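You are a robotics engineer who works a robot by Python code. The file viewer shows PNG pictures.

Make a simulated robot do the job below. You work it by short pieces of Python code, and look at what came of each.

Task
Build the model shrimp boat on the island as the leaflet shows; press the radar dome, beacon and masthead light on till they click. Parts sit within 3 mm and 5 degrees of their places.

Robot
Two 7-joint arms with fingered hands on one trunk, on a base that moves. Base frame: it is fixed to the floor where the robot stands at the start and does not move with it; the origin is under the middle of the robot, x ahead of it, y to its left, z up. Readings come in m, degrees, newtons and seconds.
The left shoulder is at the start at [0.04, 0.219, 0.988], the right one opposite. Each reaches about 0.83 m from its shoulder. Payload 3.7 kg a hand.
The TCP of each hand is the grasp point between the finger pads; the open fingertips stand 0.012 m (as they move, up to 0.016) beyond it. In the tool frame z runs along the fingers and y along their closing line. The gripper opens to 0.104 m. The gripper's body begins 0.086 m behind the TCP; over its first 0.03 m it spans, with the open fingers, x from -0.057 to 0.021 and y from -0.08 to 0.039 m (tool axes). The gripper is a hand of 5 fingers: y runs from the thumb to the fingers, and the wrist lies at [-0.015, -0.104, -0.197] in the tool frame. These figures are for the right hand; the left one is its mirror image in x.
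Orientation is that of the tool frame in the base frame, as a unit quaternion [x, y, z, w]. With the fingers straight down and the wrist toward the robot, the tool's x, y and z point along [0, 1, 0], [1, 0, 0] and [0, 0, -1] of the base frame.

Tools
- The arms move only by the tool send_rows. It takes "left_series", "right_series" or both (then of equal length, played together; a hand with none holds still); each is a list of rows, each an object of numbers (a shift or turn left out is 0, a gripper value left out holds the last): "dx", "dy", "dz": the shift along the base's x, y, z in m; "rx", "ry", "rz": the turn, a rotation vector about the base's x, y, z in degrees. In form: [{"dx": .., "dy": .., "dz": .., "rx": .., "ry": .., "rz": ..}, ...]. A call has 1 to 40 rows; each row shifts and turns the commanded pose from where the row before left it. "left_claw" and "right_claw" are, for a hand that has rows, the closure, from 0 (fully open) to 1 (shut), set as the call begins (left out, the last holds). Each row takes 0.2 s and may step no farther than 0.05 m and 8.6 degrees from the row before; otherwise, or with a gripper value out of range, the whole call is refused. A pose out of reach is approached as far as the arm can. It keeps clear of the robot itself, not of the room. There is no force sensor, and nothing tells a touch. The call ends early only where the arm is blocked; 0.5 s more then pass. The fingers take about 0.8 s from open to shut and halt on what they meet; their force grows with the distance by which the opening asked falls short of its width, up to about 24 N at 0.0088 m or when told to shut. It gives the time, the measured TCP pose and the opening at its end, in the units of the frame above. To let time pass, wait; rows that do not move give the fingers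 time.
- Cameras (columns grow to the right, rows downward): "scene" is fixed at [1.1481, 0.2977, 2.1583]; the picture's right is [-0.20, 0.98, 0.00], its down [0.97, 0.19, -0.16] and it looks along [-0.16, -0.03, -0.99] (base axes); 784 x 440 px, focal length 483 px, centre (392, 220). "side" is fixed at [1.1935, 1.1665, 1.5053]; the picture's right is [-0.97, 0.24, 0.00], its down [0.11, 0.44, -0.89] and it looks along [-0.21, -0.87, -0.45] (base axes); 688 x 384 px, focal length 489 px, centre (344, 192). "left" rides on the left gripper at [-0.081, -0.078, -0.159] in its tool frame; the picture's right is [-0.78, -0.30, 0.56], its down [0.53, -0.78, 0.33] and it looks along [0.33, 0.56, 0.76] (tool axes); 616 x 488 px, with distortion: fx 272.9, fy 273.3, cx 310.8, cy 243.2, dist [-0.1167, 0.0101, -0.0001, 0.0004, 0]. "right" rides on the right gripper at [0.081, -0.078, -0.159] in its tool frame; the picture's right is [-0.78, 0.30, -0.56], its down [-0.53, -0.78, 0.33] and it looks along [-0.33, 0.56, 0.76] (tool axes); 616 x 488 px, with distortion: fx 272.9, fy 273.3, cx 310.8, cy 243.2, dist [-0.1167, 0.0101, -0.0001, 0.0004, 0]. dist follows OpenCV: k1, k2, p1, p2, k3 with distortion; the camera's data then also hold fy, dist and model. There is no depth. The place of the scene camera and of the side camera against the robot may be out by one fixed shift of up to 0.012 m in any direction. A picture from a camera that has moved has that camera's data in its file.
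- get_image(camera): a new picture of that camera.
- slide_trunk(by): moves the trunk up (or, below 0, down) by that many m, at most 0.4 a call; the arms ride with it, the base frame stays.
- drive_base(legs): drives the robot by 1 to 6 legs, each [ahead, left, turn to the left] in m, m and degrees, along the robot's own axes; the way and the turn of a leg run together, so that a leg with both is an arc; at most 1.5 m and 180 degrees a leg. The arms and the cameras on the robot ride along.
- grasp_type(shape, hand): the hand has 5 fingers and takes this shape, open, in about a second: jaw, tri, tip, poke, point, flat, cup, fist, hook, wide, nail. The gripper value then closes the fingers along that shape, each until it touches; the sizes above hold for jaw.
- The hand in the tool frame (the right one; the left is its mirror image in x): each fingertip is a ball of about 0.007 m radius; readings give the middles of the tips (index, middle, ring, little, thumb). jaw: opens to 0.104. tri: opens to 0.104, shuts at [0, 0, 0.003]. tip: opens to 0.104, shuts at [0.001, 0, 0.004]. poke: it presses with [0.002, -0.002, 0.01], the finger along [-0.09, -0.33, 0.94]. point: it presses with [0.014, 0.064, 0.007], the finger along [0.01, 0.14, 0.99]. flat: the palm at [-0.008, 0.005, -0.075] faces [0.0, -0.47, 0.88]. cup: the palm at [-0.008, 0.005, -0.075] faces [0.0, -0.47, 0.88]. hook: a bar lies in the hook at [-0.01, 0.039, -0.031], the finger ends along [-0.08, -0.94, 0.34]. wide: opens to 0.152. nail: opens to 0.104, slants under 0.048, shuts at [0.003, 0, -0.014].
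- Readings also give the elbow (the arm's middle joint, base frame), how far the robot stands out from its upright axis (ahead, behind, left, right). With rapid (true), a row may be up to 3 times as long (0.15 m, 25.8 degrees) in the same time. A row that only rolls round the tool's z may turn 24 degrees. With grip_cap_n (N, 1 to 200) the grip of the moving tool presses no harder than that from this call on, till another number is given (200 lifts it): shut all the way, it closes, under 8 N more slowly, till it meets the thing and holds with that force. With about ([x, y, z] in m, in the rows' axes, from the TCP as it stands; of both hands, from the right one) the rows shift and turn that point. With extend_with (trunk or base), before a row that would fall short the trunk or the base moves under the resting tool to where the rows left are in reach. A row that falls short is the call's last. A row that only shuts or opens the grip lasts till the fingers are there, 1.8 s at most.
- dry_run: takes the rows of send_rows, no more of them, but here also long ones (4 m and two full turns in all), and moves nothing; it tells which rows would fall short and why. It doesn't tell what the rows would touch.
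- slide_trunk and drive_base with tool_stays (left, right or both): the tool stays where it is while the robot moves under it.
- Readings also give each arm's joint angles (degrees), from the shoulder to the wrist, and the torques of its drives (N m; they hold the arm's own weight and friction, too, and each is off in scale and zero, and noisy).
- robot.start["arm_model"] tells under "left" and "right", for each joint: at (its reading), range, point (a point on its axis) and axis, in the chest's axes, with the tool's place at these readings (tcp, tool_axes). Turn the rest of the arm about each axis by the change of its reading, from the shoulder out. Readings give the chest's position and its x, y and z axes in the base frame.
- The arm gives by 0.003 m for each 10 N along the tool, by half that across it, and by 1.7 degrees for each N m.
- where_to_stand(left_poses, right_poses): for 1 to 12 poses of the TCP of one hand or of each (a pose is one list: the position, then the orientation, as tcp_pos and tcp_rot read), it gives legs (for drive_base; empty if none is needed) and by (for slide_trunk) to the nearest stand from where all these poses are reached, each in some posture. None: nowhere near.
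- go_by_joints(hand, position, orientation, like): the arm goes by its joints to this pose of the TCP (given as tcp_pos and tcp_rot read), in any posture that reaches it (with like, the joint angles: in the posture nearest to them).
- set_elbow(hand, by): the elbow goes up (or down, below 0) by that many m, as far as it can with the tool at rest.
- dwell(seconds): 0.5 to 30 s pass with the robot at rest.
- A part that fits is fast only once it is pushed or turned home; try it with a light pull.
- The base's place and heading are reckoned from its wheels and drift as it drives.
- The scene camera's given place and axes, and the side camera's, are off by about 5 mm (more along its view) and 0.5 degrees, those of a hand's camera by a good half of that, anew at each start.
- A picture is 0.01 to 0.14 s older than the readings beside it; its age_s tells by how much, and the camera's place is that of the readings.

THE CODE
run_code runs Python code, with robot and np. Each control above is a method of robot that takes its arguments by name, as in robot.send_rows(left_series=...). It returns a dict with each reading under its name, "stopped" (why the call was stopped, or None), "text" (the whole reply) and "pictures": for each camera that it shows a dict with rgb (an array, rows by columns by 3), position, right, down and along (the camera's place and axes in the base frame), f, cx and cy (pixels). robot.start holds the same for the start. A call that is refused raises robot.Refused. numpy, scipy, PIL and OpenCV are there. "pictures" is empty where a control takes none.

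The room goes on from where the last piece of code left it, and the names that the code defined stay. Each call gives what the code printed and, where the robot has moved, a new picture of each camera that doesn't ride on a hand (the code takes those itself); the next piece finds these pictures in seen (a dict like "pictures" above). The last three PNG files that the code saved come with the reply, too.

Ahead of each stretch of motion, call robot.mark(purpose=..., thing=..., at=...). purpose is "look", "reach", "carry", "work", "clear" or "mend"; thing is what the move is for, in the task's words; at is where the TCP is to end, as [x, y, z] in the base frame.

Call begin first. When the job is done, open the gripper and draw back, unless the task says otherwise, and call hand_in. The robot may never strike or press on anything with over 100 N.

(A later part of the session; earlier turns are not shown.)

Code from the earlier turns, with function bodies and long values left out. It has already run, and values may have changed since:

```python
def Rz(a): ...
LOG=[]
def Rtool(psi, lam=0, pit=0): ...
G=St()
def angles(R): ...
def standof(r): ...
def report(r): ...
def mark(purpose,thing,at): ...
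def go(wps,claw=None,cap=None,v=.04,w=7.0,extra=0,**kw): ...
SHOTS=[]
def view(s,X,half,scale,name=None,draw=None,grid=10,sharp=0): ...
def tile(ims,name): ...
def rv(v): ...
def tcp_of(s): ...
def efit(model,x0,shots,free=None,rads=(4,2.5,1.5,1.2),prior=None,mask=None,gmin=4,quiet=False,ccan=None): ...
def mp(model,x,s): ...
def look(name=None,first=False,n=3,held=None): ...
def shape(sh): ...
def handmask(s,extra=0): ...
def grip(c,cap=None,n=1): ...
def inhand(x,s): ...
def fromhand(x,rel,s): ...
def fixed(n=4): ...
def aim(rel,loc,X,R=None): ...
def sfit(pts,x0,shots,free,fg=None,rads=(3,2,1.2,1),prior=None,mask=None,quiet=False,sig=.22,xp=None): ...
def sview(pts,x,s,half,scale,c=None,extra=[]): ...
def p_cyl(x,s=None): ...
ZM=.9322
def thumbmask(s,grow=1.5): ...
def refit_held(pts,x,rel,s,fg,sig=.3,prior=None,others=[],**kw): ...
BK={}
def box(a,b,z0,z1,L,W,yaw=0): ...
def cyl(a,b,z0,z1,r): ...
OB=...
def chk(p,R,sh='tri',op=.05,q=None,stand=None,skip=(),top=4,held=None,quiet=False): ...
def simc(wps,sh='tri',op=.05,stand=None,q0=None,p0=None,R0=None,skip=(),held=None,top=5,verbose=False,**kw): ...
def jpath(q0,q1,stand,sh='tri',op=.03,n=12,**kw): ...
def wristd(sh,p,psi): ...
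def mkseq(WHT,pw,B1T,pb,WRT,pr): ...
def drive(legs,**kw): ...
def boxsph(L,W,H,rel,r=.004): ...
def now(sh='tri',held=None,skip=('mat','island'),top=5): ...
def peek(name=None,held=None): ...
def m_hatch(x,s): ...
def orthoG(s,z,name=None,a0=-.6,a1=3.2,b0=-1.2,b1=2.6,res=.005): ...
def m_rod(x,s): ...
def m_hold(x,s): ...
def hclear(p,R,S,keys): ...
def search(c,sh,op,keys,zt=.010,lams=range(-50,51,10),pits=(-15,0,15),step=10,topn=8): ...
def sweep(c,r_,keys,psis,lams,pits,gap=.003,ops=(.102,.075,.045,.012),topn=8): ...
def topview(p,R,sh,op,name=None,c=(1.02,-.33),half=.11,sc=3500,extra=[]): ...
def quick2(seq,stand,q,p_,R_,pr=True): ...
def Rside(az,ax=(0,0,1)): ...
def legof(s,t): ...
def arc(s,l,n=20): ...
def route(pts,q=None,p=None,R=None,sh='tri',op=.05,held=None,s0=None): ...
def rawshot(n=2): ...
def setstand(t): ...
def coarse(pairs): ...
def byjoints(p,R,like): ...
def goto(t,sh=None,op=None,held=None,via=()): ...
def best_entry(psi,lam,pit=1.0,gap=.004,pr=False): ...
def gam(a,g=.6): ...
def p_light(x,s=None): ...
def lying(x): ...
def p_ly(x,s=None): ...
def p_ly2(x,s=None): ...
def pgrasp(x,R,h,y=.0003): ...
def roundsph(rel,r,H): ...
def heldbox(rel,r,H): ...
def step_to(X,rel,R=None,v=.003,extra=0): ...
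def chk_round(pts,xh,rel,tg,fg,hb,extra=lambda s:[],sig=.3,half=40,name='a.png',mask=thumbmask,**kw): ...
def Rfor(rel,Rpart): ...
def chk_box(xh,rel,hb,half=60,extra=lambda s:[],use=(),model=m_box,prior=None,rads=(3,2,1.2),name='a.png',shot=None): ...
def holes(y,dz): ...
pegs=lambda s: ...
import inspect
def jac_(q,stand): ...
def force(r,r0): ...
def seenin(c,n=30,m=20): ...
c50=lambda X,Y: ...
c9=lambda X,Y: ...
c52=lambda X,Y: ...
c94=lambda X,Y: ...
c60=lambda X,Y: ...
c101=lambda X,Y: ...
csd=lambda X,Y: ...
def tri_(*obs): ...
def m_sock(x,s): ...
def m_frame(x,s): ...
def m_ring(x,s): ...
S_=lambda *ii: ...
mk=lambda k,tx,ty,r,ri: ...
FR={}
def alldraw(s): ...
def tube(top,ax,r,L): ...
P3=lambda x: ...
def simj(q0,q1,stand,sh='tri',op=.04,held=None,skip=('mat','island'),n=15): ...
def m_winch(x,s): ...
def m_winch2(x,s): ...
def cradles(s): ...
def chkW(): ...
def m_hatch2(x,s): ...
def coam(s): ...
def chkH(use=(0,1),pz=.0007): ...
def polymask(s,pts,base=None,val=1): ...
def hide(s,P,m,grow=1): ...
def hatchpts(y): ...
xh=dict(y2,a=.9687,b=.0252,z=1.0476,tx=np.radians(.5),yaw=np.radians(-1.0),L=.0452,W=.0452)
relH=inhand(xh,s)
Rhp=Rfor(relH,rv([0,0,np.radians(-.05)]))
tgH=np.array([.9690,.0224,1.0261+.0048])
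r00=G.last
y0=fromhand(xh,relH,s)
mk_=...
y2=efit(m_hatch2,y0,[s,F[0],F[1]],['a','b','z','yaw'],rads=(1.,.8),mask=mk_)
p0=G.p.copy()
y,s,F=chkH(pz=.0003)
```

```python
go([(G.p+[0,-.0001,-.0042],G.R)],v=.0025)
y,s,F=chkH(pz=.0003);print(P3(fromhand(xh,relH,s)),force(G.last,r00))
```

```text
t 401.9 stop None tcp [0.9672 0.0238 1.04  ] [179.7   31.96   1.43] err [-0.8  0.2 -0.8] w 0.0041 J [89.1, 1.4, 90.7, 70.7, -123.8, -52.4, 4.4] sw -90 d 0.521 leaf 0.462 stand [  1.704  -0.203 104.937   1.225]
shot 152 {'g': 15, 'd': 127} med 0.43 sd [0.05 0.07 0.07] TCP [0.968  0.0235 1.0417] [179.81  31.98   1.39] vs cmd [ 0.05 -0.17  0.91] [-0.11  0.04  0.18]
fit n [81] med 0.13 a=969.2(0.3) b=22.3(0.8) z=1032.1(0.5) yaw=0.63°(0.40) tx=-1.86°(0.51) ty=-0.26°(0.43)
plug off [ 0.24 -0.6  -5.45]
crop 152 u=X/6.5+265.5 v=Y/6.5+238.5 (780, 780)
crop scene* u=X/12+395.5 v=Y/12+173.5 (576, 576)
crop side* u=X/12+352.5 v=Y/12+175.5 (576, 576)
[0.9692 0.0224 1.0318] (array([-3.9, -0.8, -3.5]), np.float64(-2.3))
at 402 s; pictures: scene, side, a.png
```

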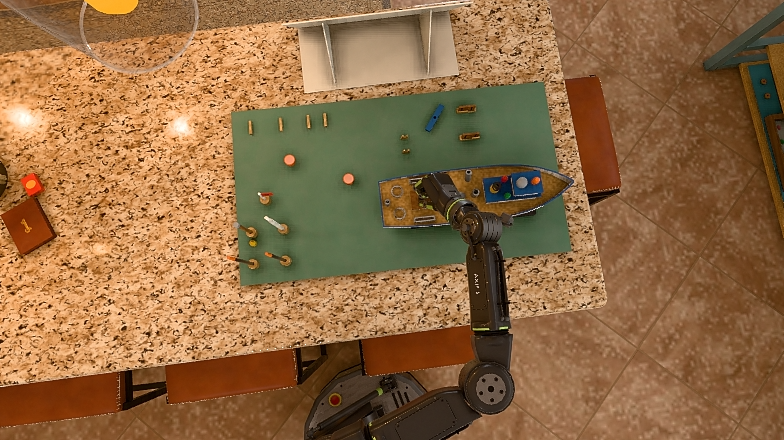

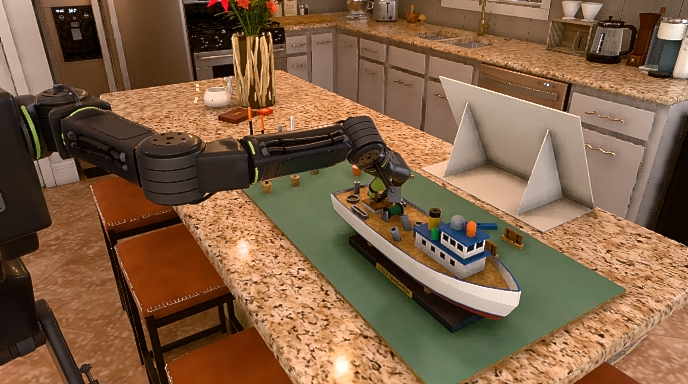

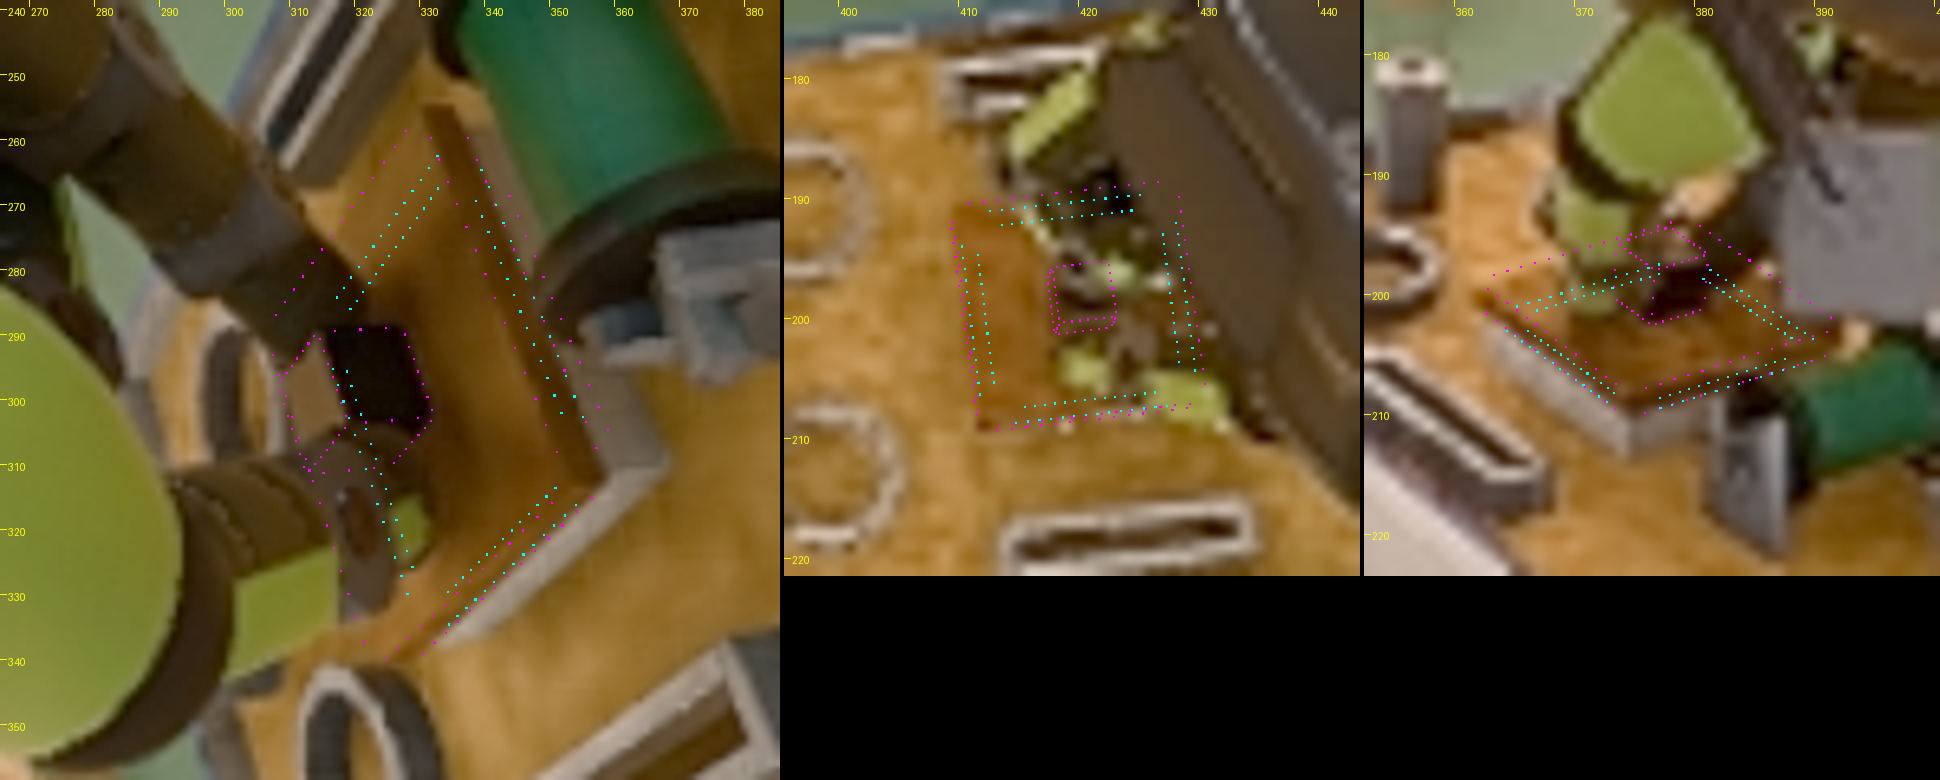

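```python
mark('clear','hatch cover',G.p+[0,0,.05])
p0=G.p.copy()
go([(p0+[0,0,.0015],G.R),(p0+[0,0,.007],G.R),(p0+[-.005,-.01,.055],Rtool(183,24,1))],claw=.78,cap=200,v=.018)
s=look();s['em']=handmask(s);F=fixed(6)
y=efit(m_hatch,dict(xh,a=.969,b=.0224,z=1.031,yaw=0,tx=0,ty=0),[s,F[1]],['a','b','z','yaw','tx','ty'],rads=(2,1.2),prior=dict(tx=.08,ty=.08))
tile([gam(view(s,P3(y),60,6.5,draw=[mp(m_hatch,y,s)]),.7),gam(view(F[1],P3(y),30,12),.7)],'a.png')
OB['hatch']=box(.969,.0224,1.026,1.031,.046,.046);OB['knob']=box(.969,.0224,1.031,1.042,.012,.012)
M2=standof(G.last)
for k,psis in (('rP',(180,195,210)),('rS',(150,160,170))):
    OB['tmp']=cyl(*[FR['rS' if k=='rP' else 'rP'][n] for n in'ab'],1.0175,1.0415,.0134)
    for psi in psis:
        R=Rtool(psi,0,1.3);print(k,psi,end=' ');chk(pgrasp(dict(FR[k],z=1.0175),R,.014,-.0015),R,'tri',.027,skip=(k,'mat','island'))
OB.pop('tmp');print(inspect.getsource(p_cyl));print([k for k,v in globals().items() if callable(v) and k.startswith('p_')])
```

```text
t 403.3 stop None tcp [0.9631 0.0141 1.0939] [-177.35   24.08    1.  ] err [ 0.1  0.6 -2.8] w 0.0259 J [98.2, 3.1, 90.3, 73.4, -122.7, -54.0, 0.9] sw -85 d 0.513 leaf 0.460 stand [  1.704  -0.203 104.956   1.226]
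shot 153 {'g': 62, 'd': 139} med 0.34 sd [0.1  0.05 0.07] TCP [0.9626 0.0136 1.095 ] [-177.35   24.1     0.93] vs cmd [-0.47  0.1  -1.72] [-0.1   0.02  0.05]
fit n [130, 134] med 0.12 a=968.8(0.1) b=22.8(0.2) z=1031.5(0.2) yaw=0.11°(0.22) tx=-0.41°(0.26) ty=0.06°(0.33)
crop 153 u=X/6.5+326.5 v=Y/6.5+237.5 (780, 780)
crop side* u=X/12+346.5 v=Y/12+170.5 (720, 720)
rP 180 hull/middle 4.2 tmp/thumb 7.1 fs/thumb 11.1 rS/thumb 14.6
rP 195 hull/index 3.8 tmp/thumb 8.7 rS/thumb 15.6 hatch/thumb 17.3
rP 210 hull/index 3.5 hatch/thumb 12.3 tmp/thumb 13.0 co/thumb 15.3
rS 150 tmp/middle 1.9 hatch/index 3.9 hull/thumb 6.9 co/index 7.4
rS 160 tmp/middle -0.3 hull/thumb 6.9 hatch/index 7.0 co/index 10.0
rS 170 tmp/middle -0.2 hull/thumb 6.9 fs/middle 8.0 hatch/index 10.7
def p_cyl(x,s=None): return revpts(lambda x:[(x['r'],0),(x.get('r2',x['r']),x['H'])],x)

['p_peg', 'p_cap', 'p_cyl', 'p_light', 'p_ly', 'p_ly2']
at 403 s; pictures: scene, side, a.png
```

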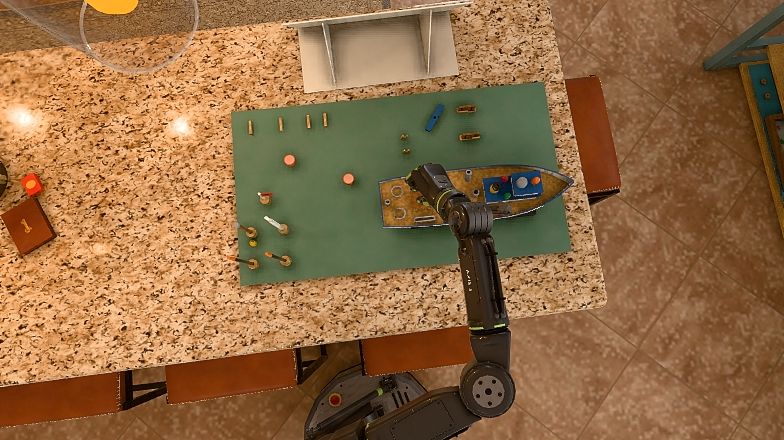

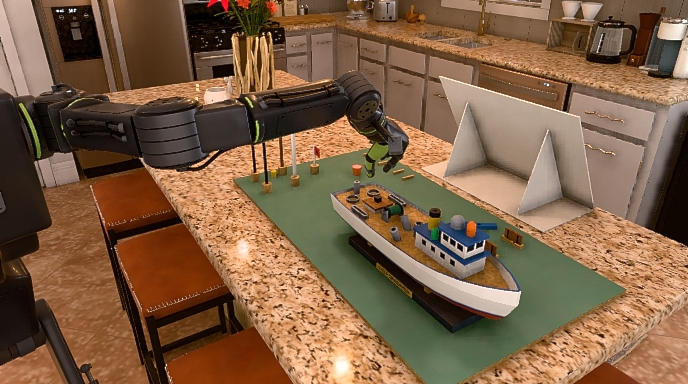

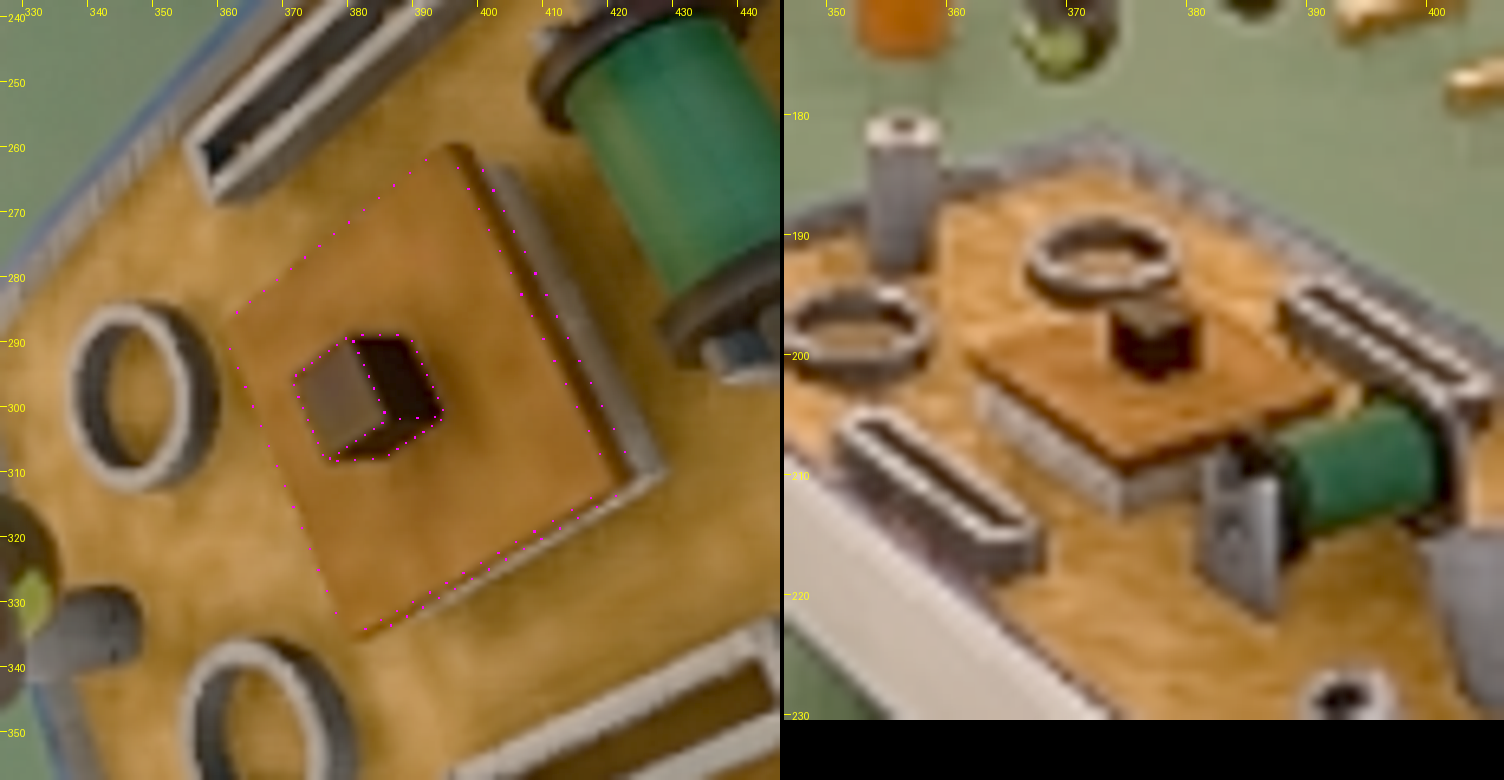

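```python
Rk=Rtool(180,0,1.3);bk=dict(BK['b1'],z=ZM,tx=0,ty=0);pk=pgrasp(bk,Rk,.0145,-.0015)
wp=[(np.array([.905,-.10,1.08]),Rtool(181,8,1.3)),(pk+[0,0,.07],Rk),(pk+[0,0,.03],Rk)]
chk(G.p,G.R,'tri',.104,skip=('mat','island'))
q,_,_=simc(wp+[(pk,Rk)],'tri',.06,skip=('mat','island','b1'))
assert q[5]<-15
mark('reach','basket',pk)
shape('tri');go(wp,claw=.64,cap=200)
s=look();s['em']=handmask(s);bk2=sfit(p_cyl,bk,[s],['a','b'],fg=(230,110,60));now()
gam(sview(p_cyl,bk2,s,50,8),.8).save('a.png')
```

```text
hull/index 55.3 slP/index 56.7 slS/thumb 57.5 hatch/thumb 59.6
rows 8 margin [ 50.  29.  26.  64.  44.  64. 113.] dmax 0.511 end q [116.  42. 121.  76. -86. -22. -59.] sw -39 | fs/thumb@2 33.5 knob/thumb@0 47.1 hull/thumb@3 47.6 hatch/thumb@0 52.9 slP/index@0 55.1
tri 0.0976 [[-0.0089, 0.0568, 0.0037], [0.0088, 0.055, 0.0053], [0.0249, -0.0072, -0.0562], [0.0362, -0.008, -0.0619], [0.0007, -0.0592, 0.0017]]
t 406.4 stop None tcp [ 0.8808 -0.1468  0.9792] [179.91   0.14   1.33] err [ 2.6 -0.3 -1.3] w 0.0389 J [122.0, 39.0, 116.6, 79.9, -90.0, -22.5, -57.4] sw -38 d 0.493 leaf 0.368 stand [  1.704  -0.203 104.958   1.222]
shot 154 {'g': 36, 'd': 4} med 0.16 sd [0.24 0.29 0.6 ] TCP [ 0.8783 -0.1456  0.9797] [-179.96    0.24    1.29] vs cmd [ 0.15  0.88 -0.79] [-0.24 -0.01  0.05]
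sfit n [111] med 0.09 a=879.3(0.1) b=-147.5(0.1)
b1/thumb 16.0 hull/index 56.9 fs/cam 80.0 rP/thumb 91.1 rS/cam 102.7
crop 154 u=X/8+287.5 v=Y/8+258.5 (800, 800)
at 406 s; pictures: scene, side, a.png
```

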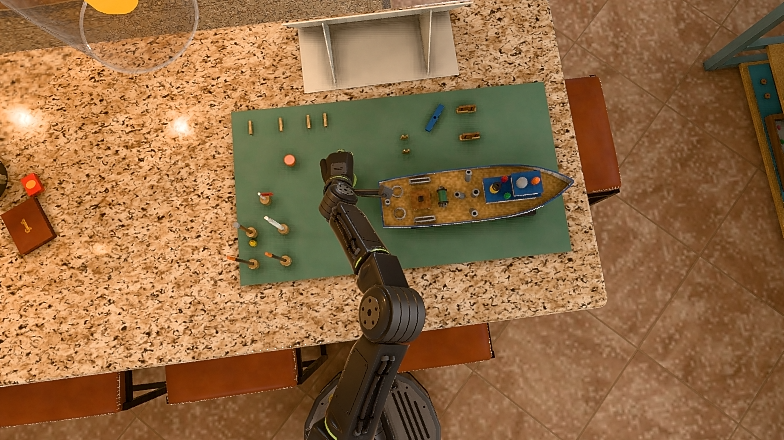

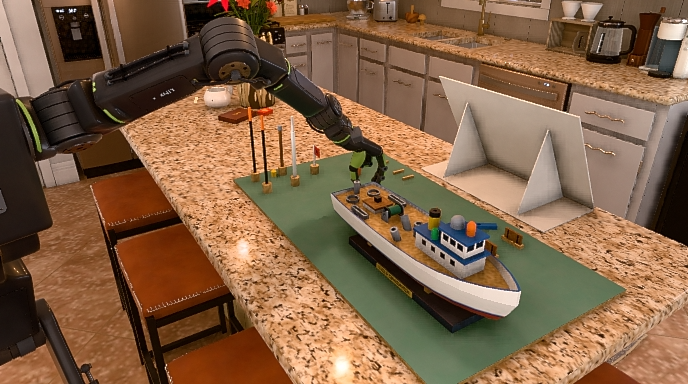

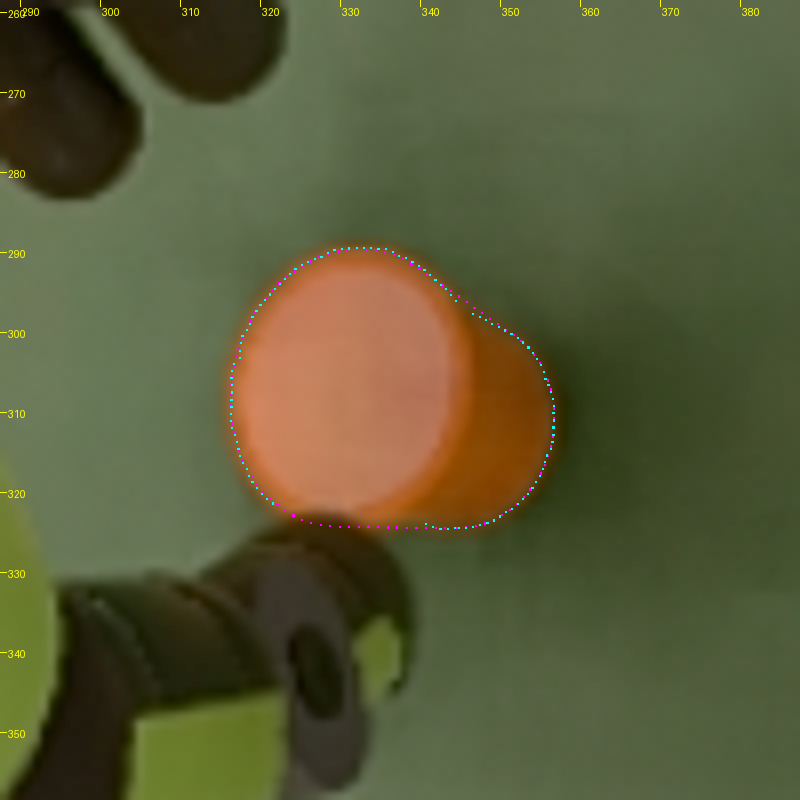

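```python
pk=pgrasp(bk2,Rk,.0145,-.0015)
go([(pk,Rk)],v=.015)
s=look();s['em']=handmask(s);bk3=sfit(p_cyl,bk2,[s],['a','b'],fg=(230,110,60));p,R=tcp_of(s);e=R.T@(P3(bk3)+[0,0,.0145]-p);print('in tool',np.round(e*1e3,2))
assert abs(e[0])<.002 and abs(e[1]+.0015)<.0025
grip(1,4,n=5)
s=look();s['em']=thumbmask(s);xk=sfit(p_cyl,bk3,[s],['a','b'],fg=(230,110,60));xk2=sfit(p_cyl,xk,[s],['a','b','tx','ty'],fg=(230,110,60),prior=dict(tx=.06,ty=.06));relK=inhand(dict(xk,yaw=0),s);print(relK[0])
gam(sview(p_cyl,xk,s,45,9),.7).save('a.png')
```

```text
t 407.2 stop None tcp [ 0.8785 -0.1476  0.9502] [179.82  -0.5    1.24] err [ 0.6 -0.1 -0.3] w 0.0389 J [119.7, 42.1, 120.7, 78.4, -84.8, -20.4, -63.3] sw -36 d 0.498 leaf 0.368 stand [  1.704  -0.203 104.958   1.222]
shot 155 {'g': 83, 'd': 0} med 0.12 sd [0.75 0.35 0.63] TCP [ 0.8784 -0.1473  0.9507] [-179.99   -0.36    1.29] vs cmd [0.51 0.24 0.14] [ 0.36 -0.01 -0.  ]
sfit n [148] med 0.15 a=880.5(0.1) b=-147.2(0.1)
in tool [-0.03 -2.16  3.93]
t 409.0 stop None tcp [ 0.8785 -0.1477  0.9504] [179.82  -0.5    1.24] err [ 0.  -0.4 -0.3] w 0.0164 J [119.7, 42.1, 120.7, 78.3, -84.8, -20.4, -63.2] sw -36 d 0.498 leaf 0.368 stand [  1.704  -0.203 104.958   1.222]
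tips [[-0.0091, 0.0132, 0.0033], [0.0077, 0.0153, 0.0046], [0.0251, -0.0059, -0.0596], [0.0357, -0.0071, -0.066], [0.0005, -0.0192, 0.0027]]
shot 156 {'g': 83, 'd': 0} med 0.10 sd [0.75 0.35 0.63] TCP [ 0.8785 -0.1473  0.9509] [-179.98   -0.39    1.32] vs cmd [0.08 0.   0.24] [0.03 0.03 0.01]
sfit n [112] med 0.21 a=878.8(0.1) b=-148.4(0.1)
sfit n [111] med 0.11 a=879.6(0.2) b=-148.4(0.1) tx=0.28°(0.70) ty=-2.95°(0.90)
[ 0.0013 -0.0007  0.0187]
crop 156 u=X/9+273.5 v=Y/9+255.5 (810, 810)
at 409 s; pictures: scene, side, a.png
```

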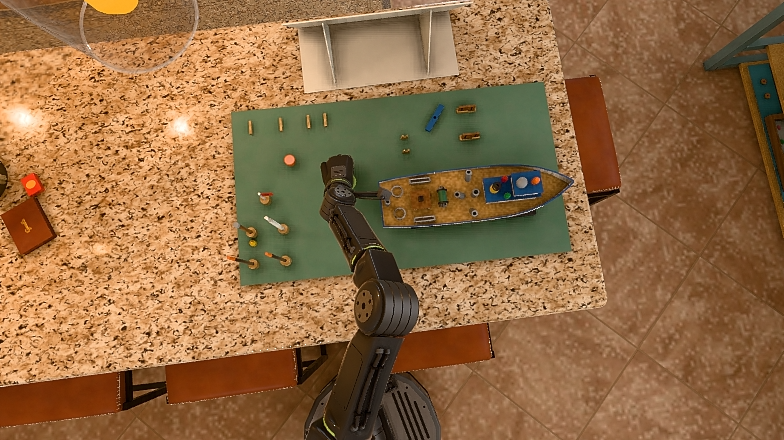

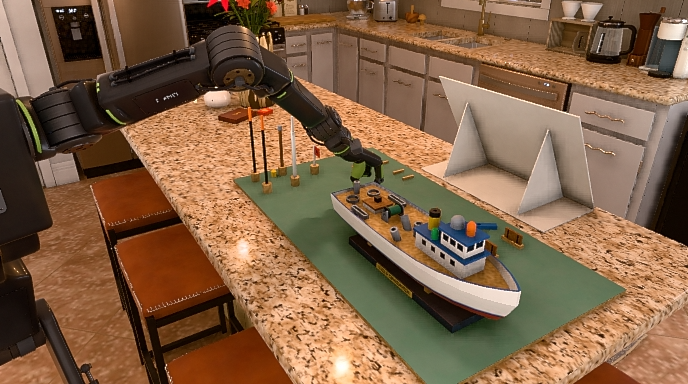

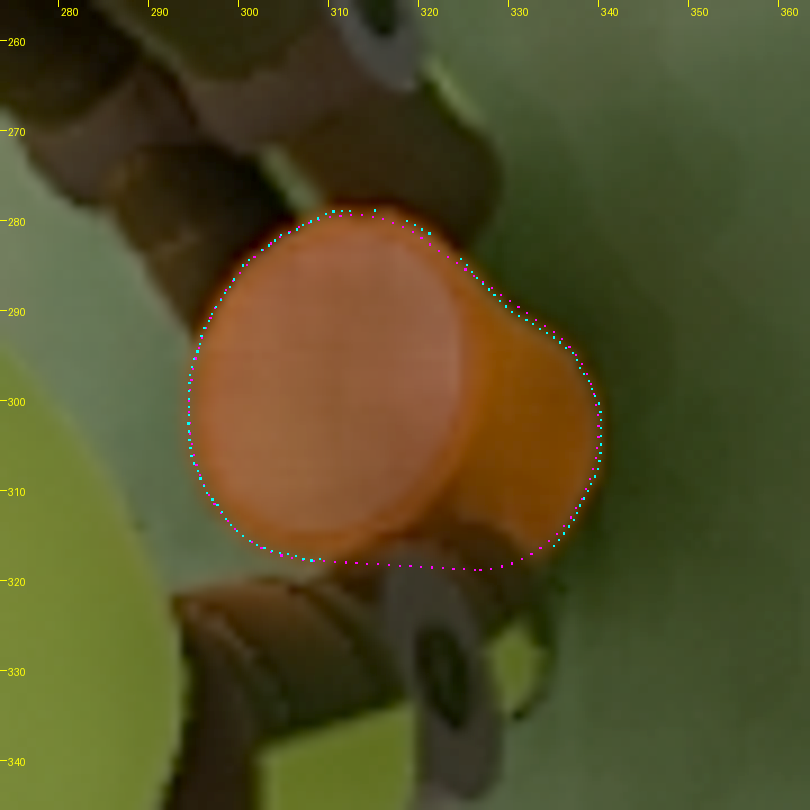

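```python
xk=xk2;relK=inhand(dict(xk,yaw=0),s);OB.pop('b1')
heldK=np.array([np.r_[relK[0]+relK[1]@[0,0,.0115],.0135]]+[np.r_[relK[0]+relK[1]@[.008*np.cos(t),.008*np.sin(t),.003],.003] for t in np.arange(8)*.785])
hb=np.array([relK[0]+relK[1]@[.015*np.cos(t),.015*np.sin(t),z] for t in np.linspace(0,6.28,9) for z in(0,.025)])
Rk2=Rz(163-180).as_matrix()@relK[1].T;tgK=np.array([FR['rS']['a'],FR['rS']['b'],1.024]);pk2=aim(relK,[0,0,0],tgK+[0,0,.008],Rk2);print(angles(Rk2))
wp=[(G.p+[.004,.002,.05],G.R),(np.array([.915,-.115,1.075]),Rtool(173,0,0)),(pk2+[-.012,-.012,.038],Rk2),(pk2,Rk2)]
q,_,_=simc(wp+[(pk2-[0,0,.0145],Rk2)],'tri',.022,skip=('mat','island'),held=heldK);assert q[5]<-15
mark('carry','basket',pk2-[0,0,.0145])
go(wp)
def ringd(k): return lambda s:[mp(m_ring,FR[k],s)]
def chkK(k,side=True):
    s=look(held=hb);s['em']=thumbmask(s);F=fixed(4);tg=np.array([FR[k]['a'],FR[k]['b'],1.024])
    y=refit_held(p_cyl,xk,relK,s,(230,110,60),sig=.16,others=[F[1]] if side else []);print('off',np.round((P3(y)-tg)*1e3,2))
    tile([gam(sview(p_cyl,y,s,50,8,extra=ringd(k)(s)),.7),gam(sview(p_cyl,y,F[1],20,16,extra=ringd(k)(s)),.7)],'a.png');return y
y=chkK('rS')
```

```text
[163.01  -0.11   4.27]
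rows 9 margin [33. 38. 28. 39. 64. 81. 84.] dmax 0.502 end q [130.  15. 119. 105. -67. -26. -88.] sw -35 | rS/held@8 -8.5 hull/held@8 -2.0 hatch/index@8 8.5 co/index@8 11.4 fs/middle@8 11.7
t 411.3 stop None tcp [ 0.9971 -0.0306  1.0495] [162.83   0.03   4.05] err [ 1.  -1.3 -1.2] w 0.0179 J [134.1, 14.2, 118.7, 106.7, -70.7, -24.9, -86.8] sw -33 d 0.397 leaf 0.489 stand [  1.704  -0.203 104.959   1.222]
shot 157 {'g': 80, 'd': 56} med 0.18 sd [0.11 0.15 0.07] TCP [ 0.9962 -0.0292  1.0505] [162.91  -0.02   4.07] vs cmd [-0.01  0.1  -0.25] [-0.14 -0.17 -0.09]
sfit n [87, 32] med 0.19 a=996.2(0.4) b=-30.7(0.2) z=1033.4(0.5) tx=-4.11°(0.63) ty=1.04°(1.26)
off [ 0.28 -0.18  9.37]
crop 157 u=X/8+267.5 v=Y/8+250.5 (800, 800)
crop side* u=X/16+331.5 v=Y/16+167.5 (640, 640)
at 411 s; pictures: scene, side, a.png
```

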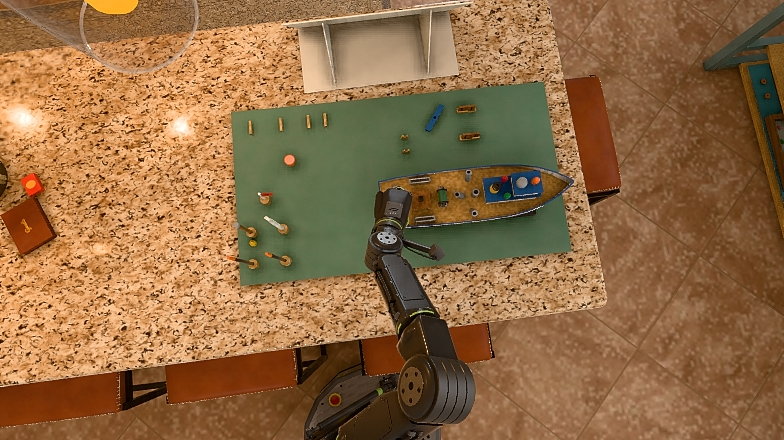

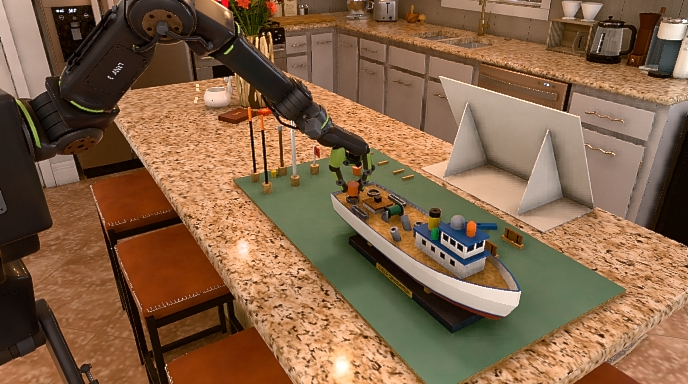

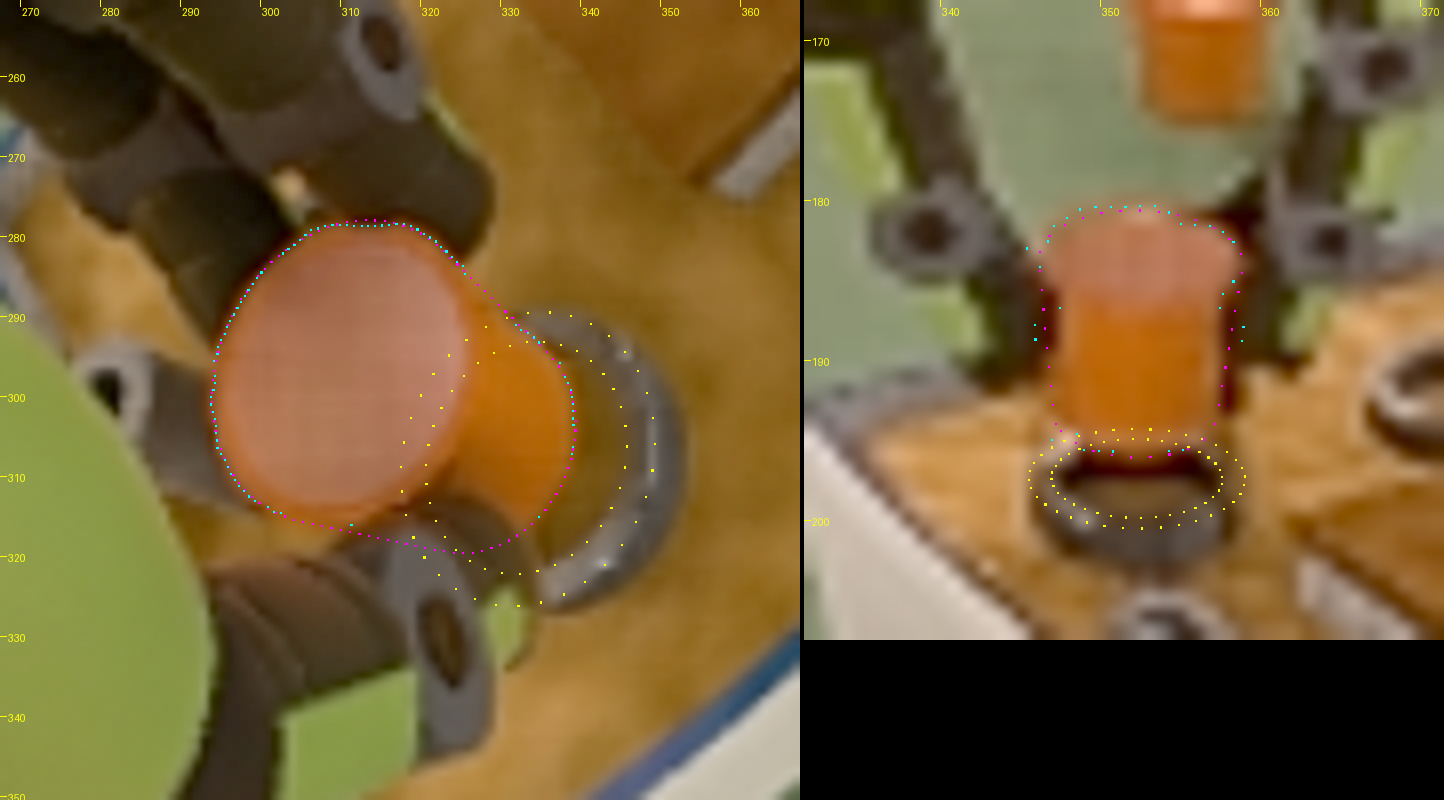

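```python
xk=y;relK=inhand(dict(y,yaw=0),SHOTS[-1]);Rk2=rv([-y['tx']*.85,-y['ty']*.5,0])@G.R;print(angles(Rk2))
step_to(tgK+[0,0,.0015],relK,Rk2,v=.004)
y=chkK('rS',False);r00=G.last;now()
```

```text
[163.17  -3.53   4.59]
t 412.0 stop None tcp [ 0.996  -0.0311  1.0433] [163.24  -3.72   4.72] err [ 0.3 -1.   0.6] w 0.0183 J [133.7, 16.2, 118.2, 107.1, -66.0, -28.8, -90.0] sw -33 d 0.395 leaf 0.485 stand [  1.704  -0.202 104.972   1.223]
shot 158 {'g': 163, 'd': 73} med 0.13 sd [0.06 0.09 0.05] TCP [ 0.9951 -0.0304  1.0437] [163.26  -3.71   4.58] vs cmd [-0.64 -0.36  1.02] [ 0.17 -0.06  0.07]
sfit n [70] med 0.11 a=995.4(0.4) b=-30.8(0.3) z=1026.6(0.6) tx=0.83°(0.88) ty=0.92°(1.58)
off [-0.55 -0.25  2.56]
crop 158 u=X/8+267.5 v=Y/8+250.5 (800, 800)
crop side* u=X/16+331.5 v=Y/16+170.5 (640, 640)
rS/thumb 7.9 fs/middle 10.2 hatch/index 12.8 hull/thumb 14.4 co/index 17.0
at 412 s; pictures: scene, side, a.png
```

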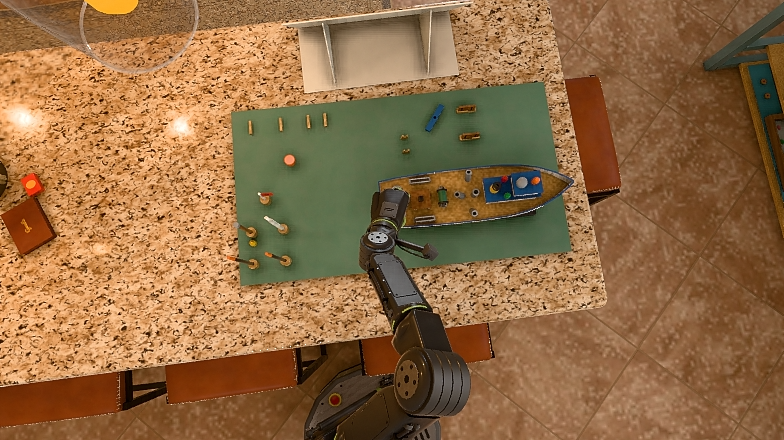

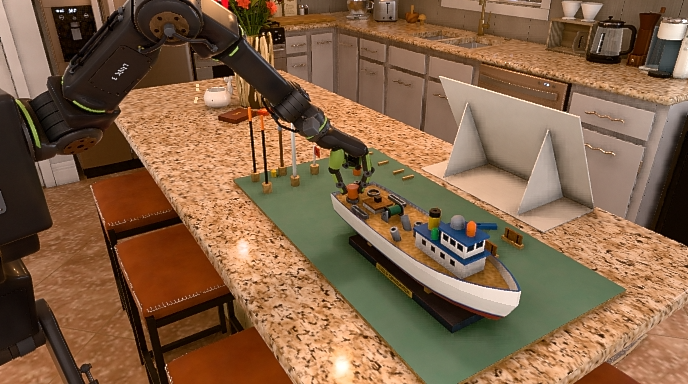

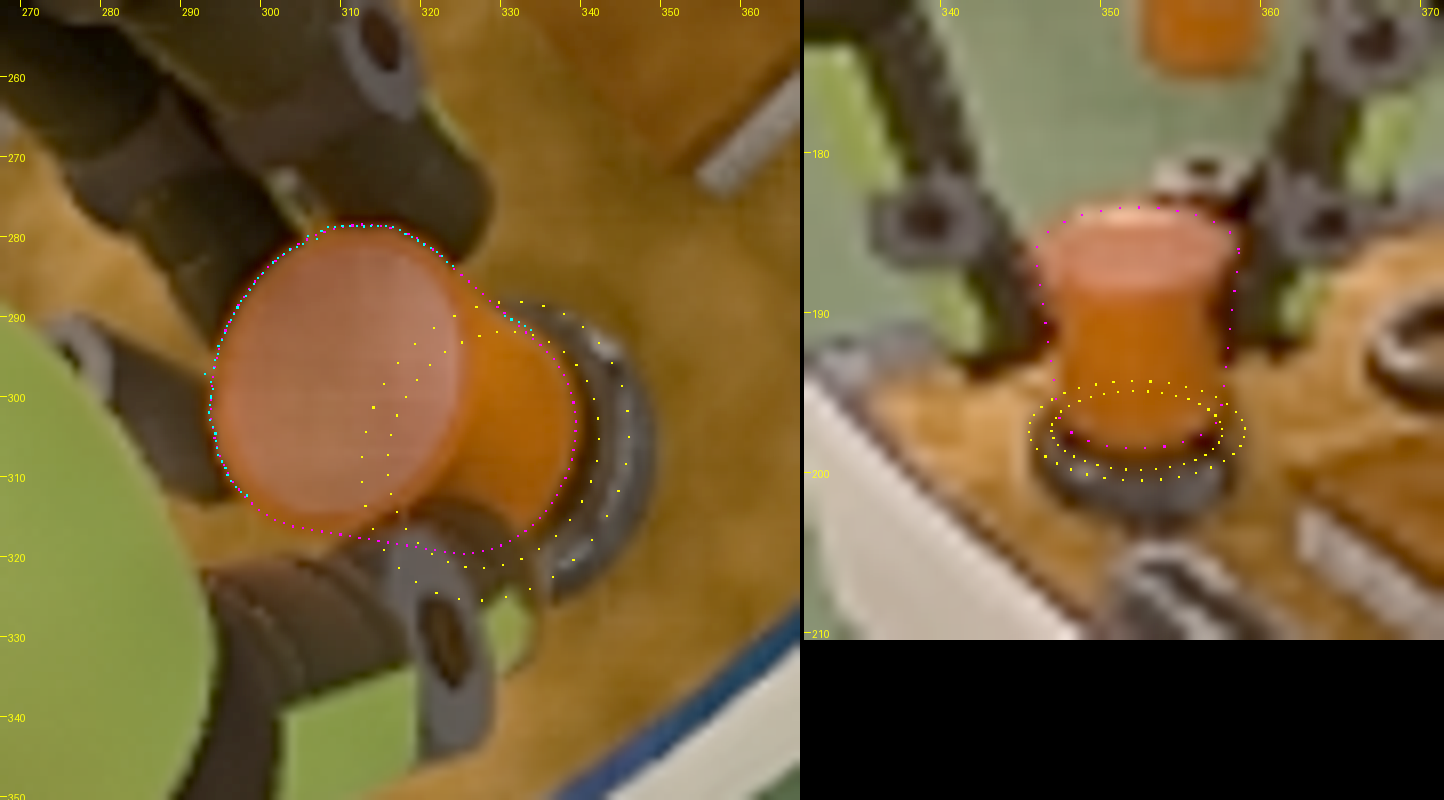

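```python
p0=G.p.copy()
go([(p0+[.0004,.0002,-.002],G.R),(p0+[.0004,.0002,-.0072],G.R)],v=.0025)
y=chkK('rS',False);print(force(G.last,r00));now()
```

```text
t 413.1 stop None tcp [ 0.9958 -0.0308  1.0365] [163.31  -3.64   4.63] err [ 0.4 -0.5  0. ] w 0.0183 J [132.2, 16.5, 118.5, 107.0, -63.8, -29.6, -91.3] sw -34 d 0.395 leaf 0.484 stand [  1.704  -0.202 104.97    1.223]
shot 159 {'g': 164, 'd': 76} med 0.13 sd [0.06 0.09 0.05] TCP [ 0.9952 -0.0302  1.0362] [163.29  -3.71   4.6 ] vs cmd [-0.33  0.02 -0.33] [0.01 0.02 0.03]
sfit n [91] med 0.14 a=995.8(0.3) b=-30.8(0.3) z=1018.9(0.6) tx=1.20°(0.78) ty=-1.16°(1.46)
off [-0.14 -0.2  -5.08]
crop 159 u=X/8+267.5 v=Y/8+250.5 (800, 800)
crop side* u=X/16+331.5 v=Y/16+173.5 (640, 640)
(array([-1.9, -0.2, -0.8]), np.float64(0.0))
rS/thumb 0.4 hull/thumb 6.9 hatch/index 9.8 fs/middle 10.2 co/index 12.8
at 413 s; pictures: scene, side, a.png
```

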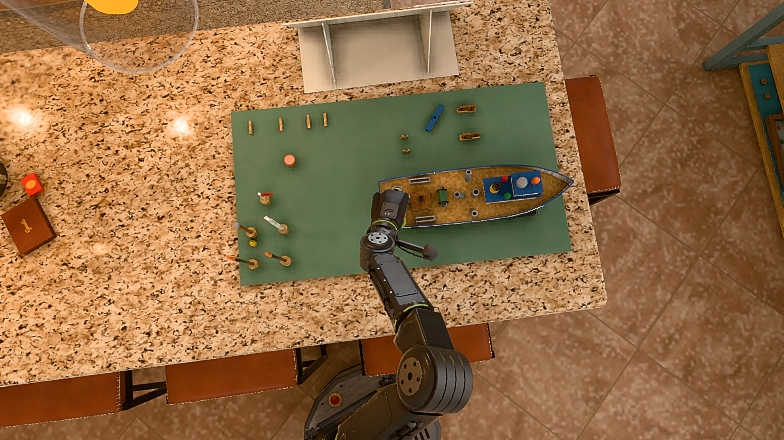

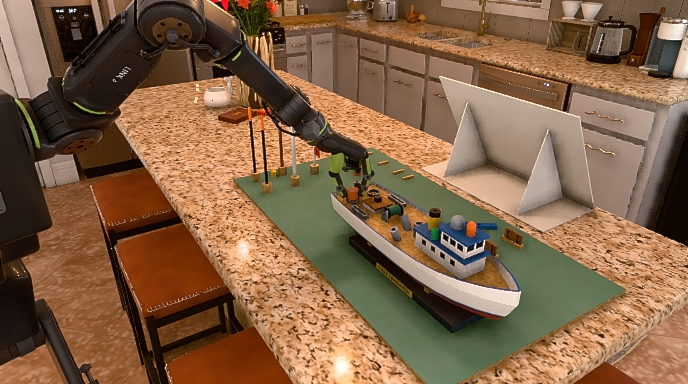

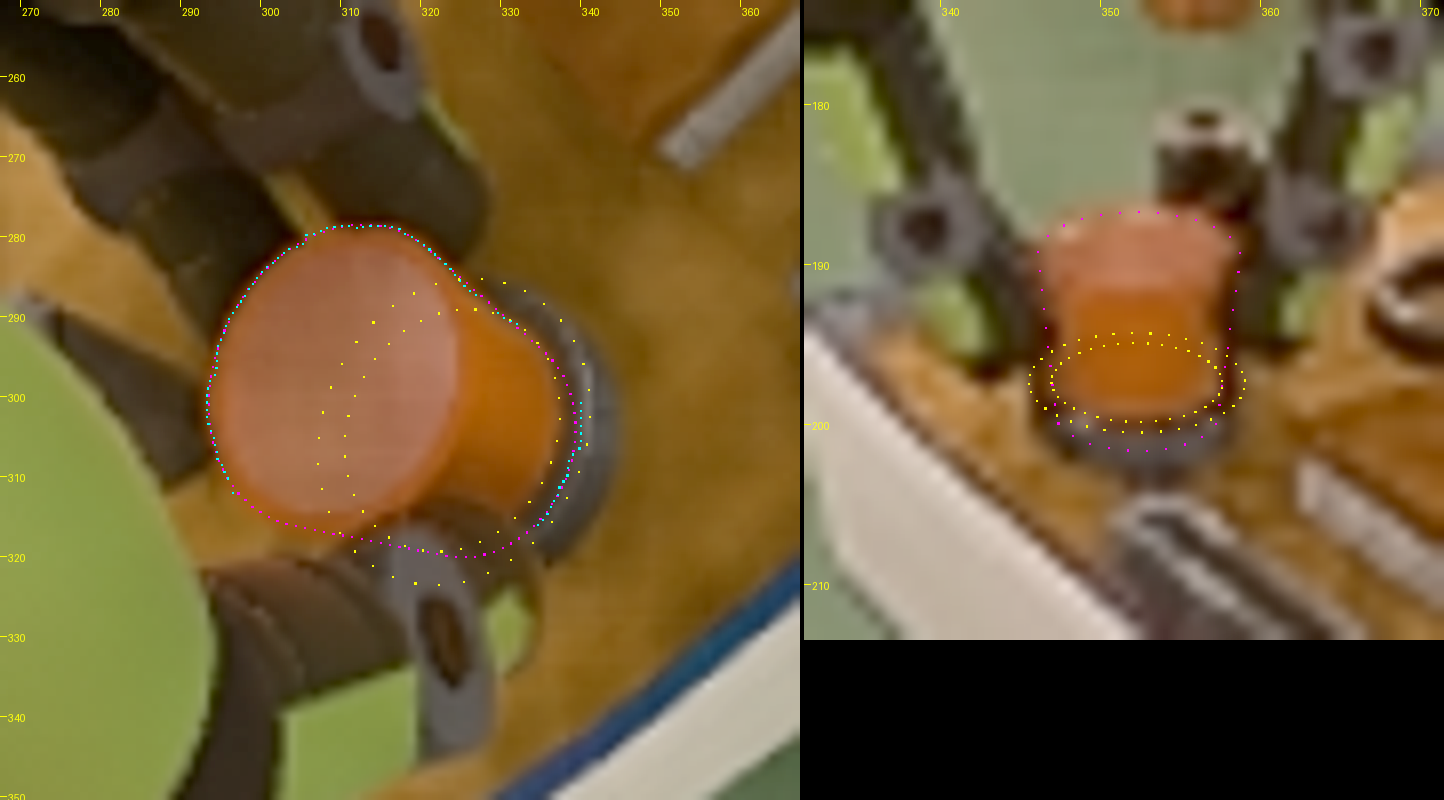

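```python
p0=G.p.copy();R0=G.R.copy();chk(p0+[0,0,.002],R0,'tri',.031,skip=('mat','island'))
mark('clear','basket',p0+[0,0,.05])
go([(p0+[0,0,.0004],R0),(p0+[0,0,.0015],R0)],claw=.70,cap=200,v=.001,ease=False) if 0 else None
rows=[dict(dz=.0003),dict(dz=.001),dict(dz=.004),dict(dz=.012),dict(dz=.02),dict(dz=.0127)]
r=robot.send_rows(left_series=rows,left_claw=.70,grip_cap_n=200);LOG.append(r);G.last=r;G.p=p0+[0,0,.05];report(r)
s=look();s['em']=thumbmask(s);F=fixed(4)
y=sfit(p_cyl,dict(xk,a=tgK[0],b=tgK[1],z=1.0175,tx=0,ty=0),[s],['a','b','tx','ty'],fg=(230,110,60),sig=.16)
tile([gam(sview(p_cyl,y,s,50,8,extra=ringd('rS')(s)),.7),gam(view(F[1],tgK,20,16),.7)],'a.png')
OB['bkS']=cyl(tgK[0],tgK[1],1.0175,1.0415,.0134)
Rk=Rtool(210,0,2.5);bk=dict(BK['b2'],z=ZM,tx=0,ty=0);pk=pgrasp(bk,Rk,.0145,-.0015)
wp=[(np.array([.93,-.10,1.095]),Rtool(180,0,3)),(pk+[.02,.04,.09],Rtool(205,0,2.5)),(pk+[0,0,.03],Rk)]
q,_,_=simc(wp+[(pk,Rk)],'tri',.039,skip=('mat','island','b2'),verbose=True)
```

```text
rS/thumb 4.2 hull/thumb 6.9 hatch/index 8.7 fs/middle 11.4
t 415.4 stop None tcp [ 0.9949 -0.0309  1.0869] [163.24  -3.64   4.8 ] err [-0.3 -0.7  0.7] w 0.0305 J [140.7, 14.3, 116.6, 106.3, -80.3, -25.5, -79.4] sw -29 d 0.398 leaf 0.490 stand [  1.704  -0.202 104.975   1.223]
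shot 160 {'g': 170, 'd': 58} med 0.12 sd [0.09 0.13 0.07] TCP [ 0.9956 -0.0301  1.0864] [163.24  -3.65   4.63] vs cmd [0.4  0.12 0.21] [-0.05  0.05 -0.05]
sfit n [68] med 0.22 a=995.0(0.3) b=-29.2(0.3) tx=2.07°(0.97) ty=2.25°(1.05)
crop 160 u=X/8+298.5 v=Y/8+265.5 (800, 800)
crop side* u=X/16+331.5 v=Y/16+176.5 (640, 640)
0 [ 0.982 -0.043  1.09 ] [139.  16. 115. 102. -87. -24. -70.] -30
1 [ 0.955 -0.071  1.094] [135.  18. 111.  97. -96. -26. -55.] -36
2 [ 0.931 -0.099  1.095] [ 129.   20.  106.   91. -102.  -29.  -42.] -43
3 [ 0.907 -0.131  1.092] [ 126.   25.  103.   86. -104.  -31.  -36.] -47
4 [ 0.885 -0.165  1.084] [ 123.   30.  101.   81. -105.  -33.  -29.] -51
5 [ 0.863 -0.199  1.071] [ 119.   36.   99.   75. -107.  -34.  -22.] -55
6 [ 0.845 -0.231  1.055] [ 115.   41.   99.   68. -108.  -36.  -15.] -59
7 [ 0.83  -0.258  1.038] [ 110.   47.   99.   61. -109.  -37.   -6.] -63
8 [ 0.816 -0.285  1.008] [ 104.   53.  102.   54. -110.  -37.   -1.] -65
9 [ 0.812 -0.294  0.971] [  96.   56.  109.   50. -111.  -35.    4.] -67
10 [ 0.812 -0.294  0.951] [  93.   57.  112.   49. -111.  -33.    5.] -67
rows 11 margin [ 31.  39.  32.  42.  53.  78. 102.] dmax 0.572 end q [  93.   57.  112.   49. -111.  -33.    5.] sw -67 | bkS/thumb@0 35.1 fs/middle@0 37.0 stick1/index@10 46.0 mast/fore@10 49.3 hull/thumb@0 51.4
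at 415 s; pictures: scene, side, a.png
```

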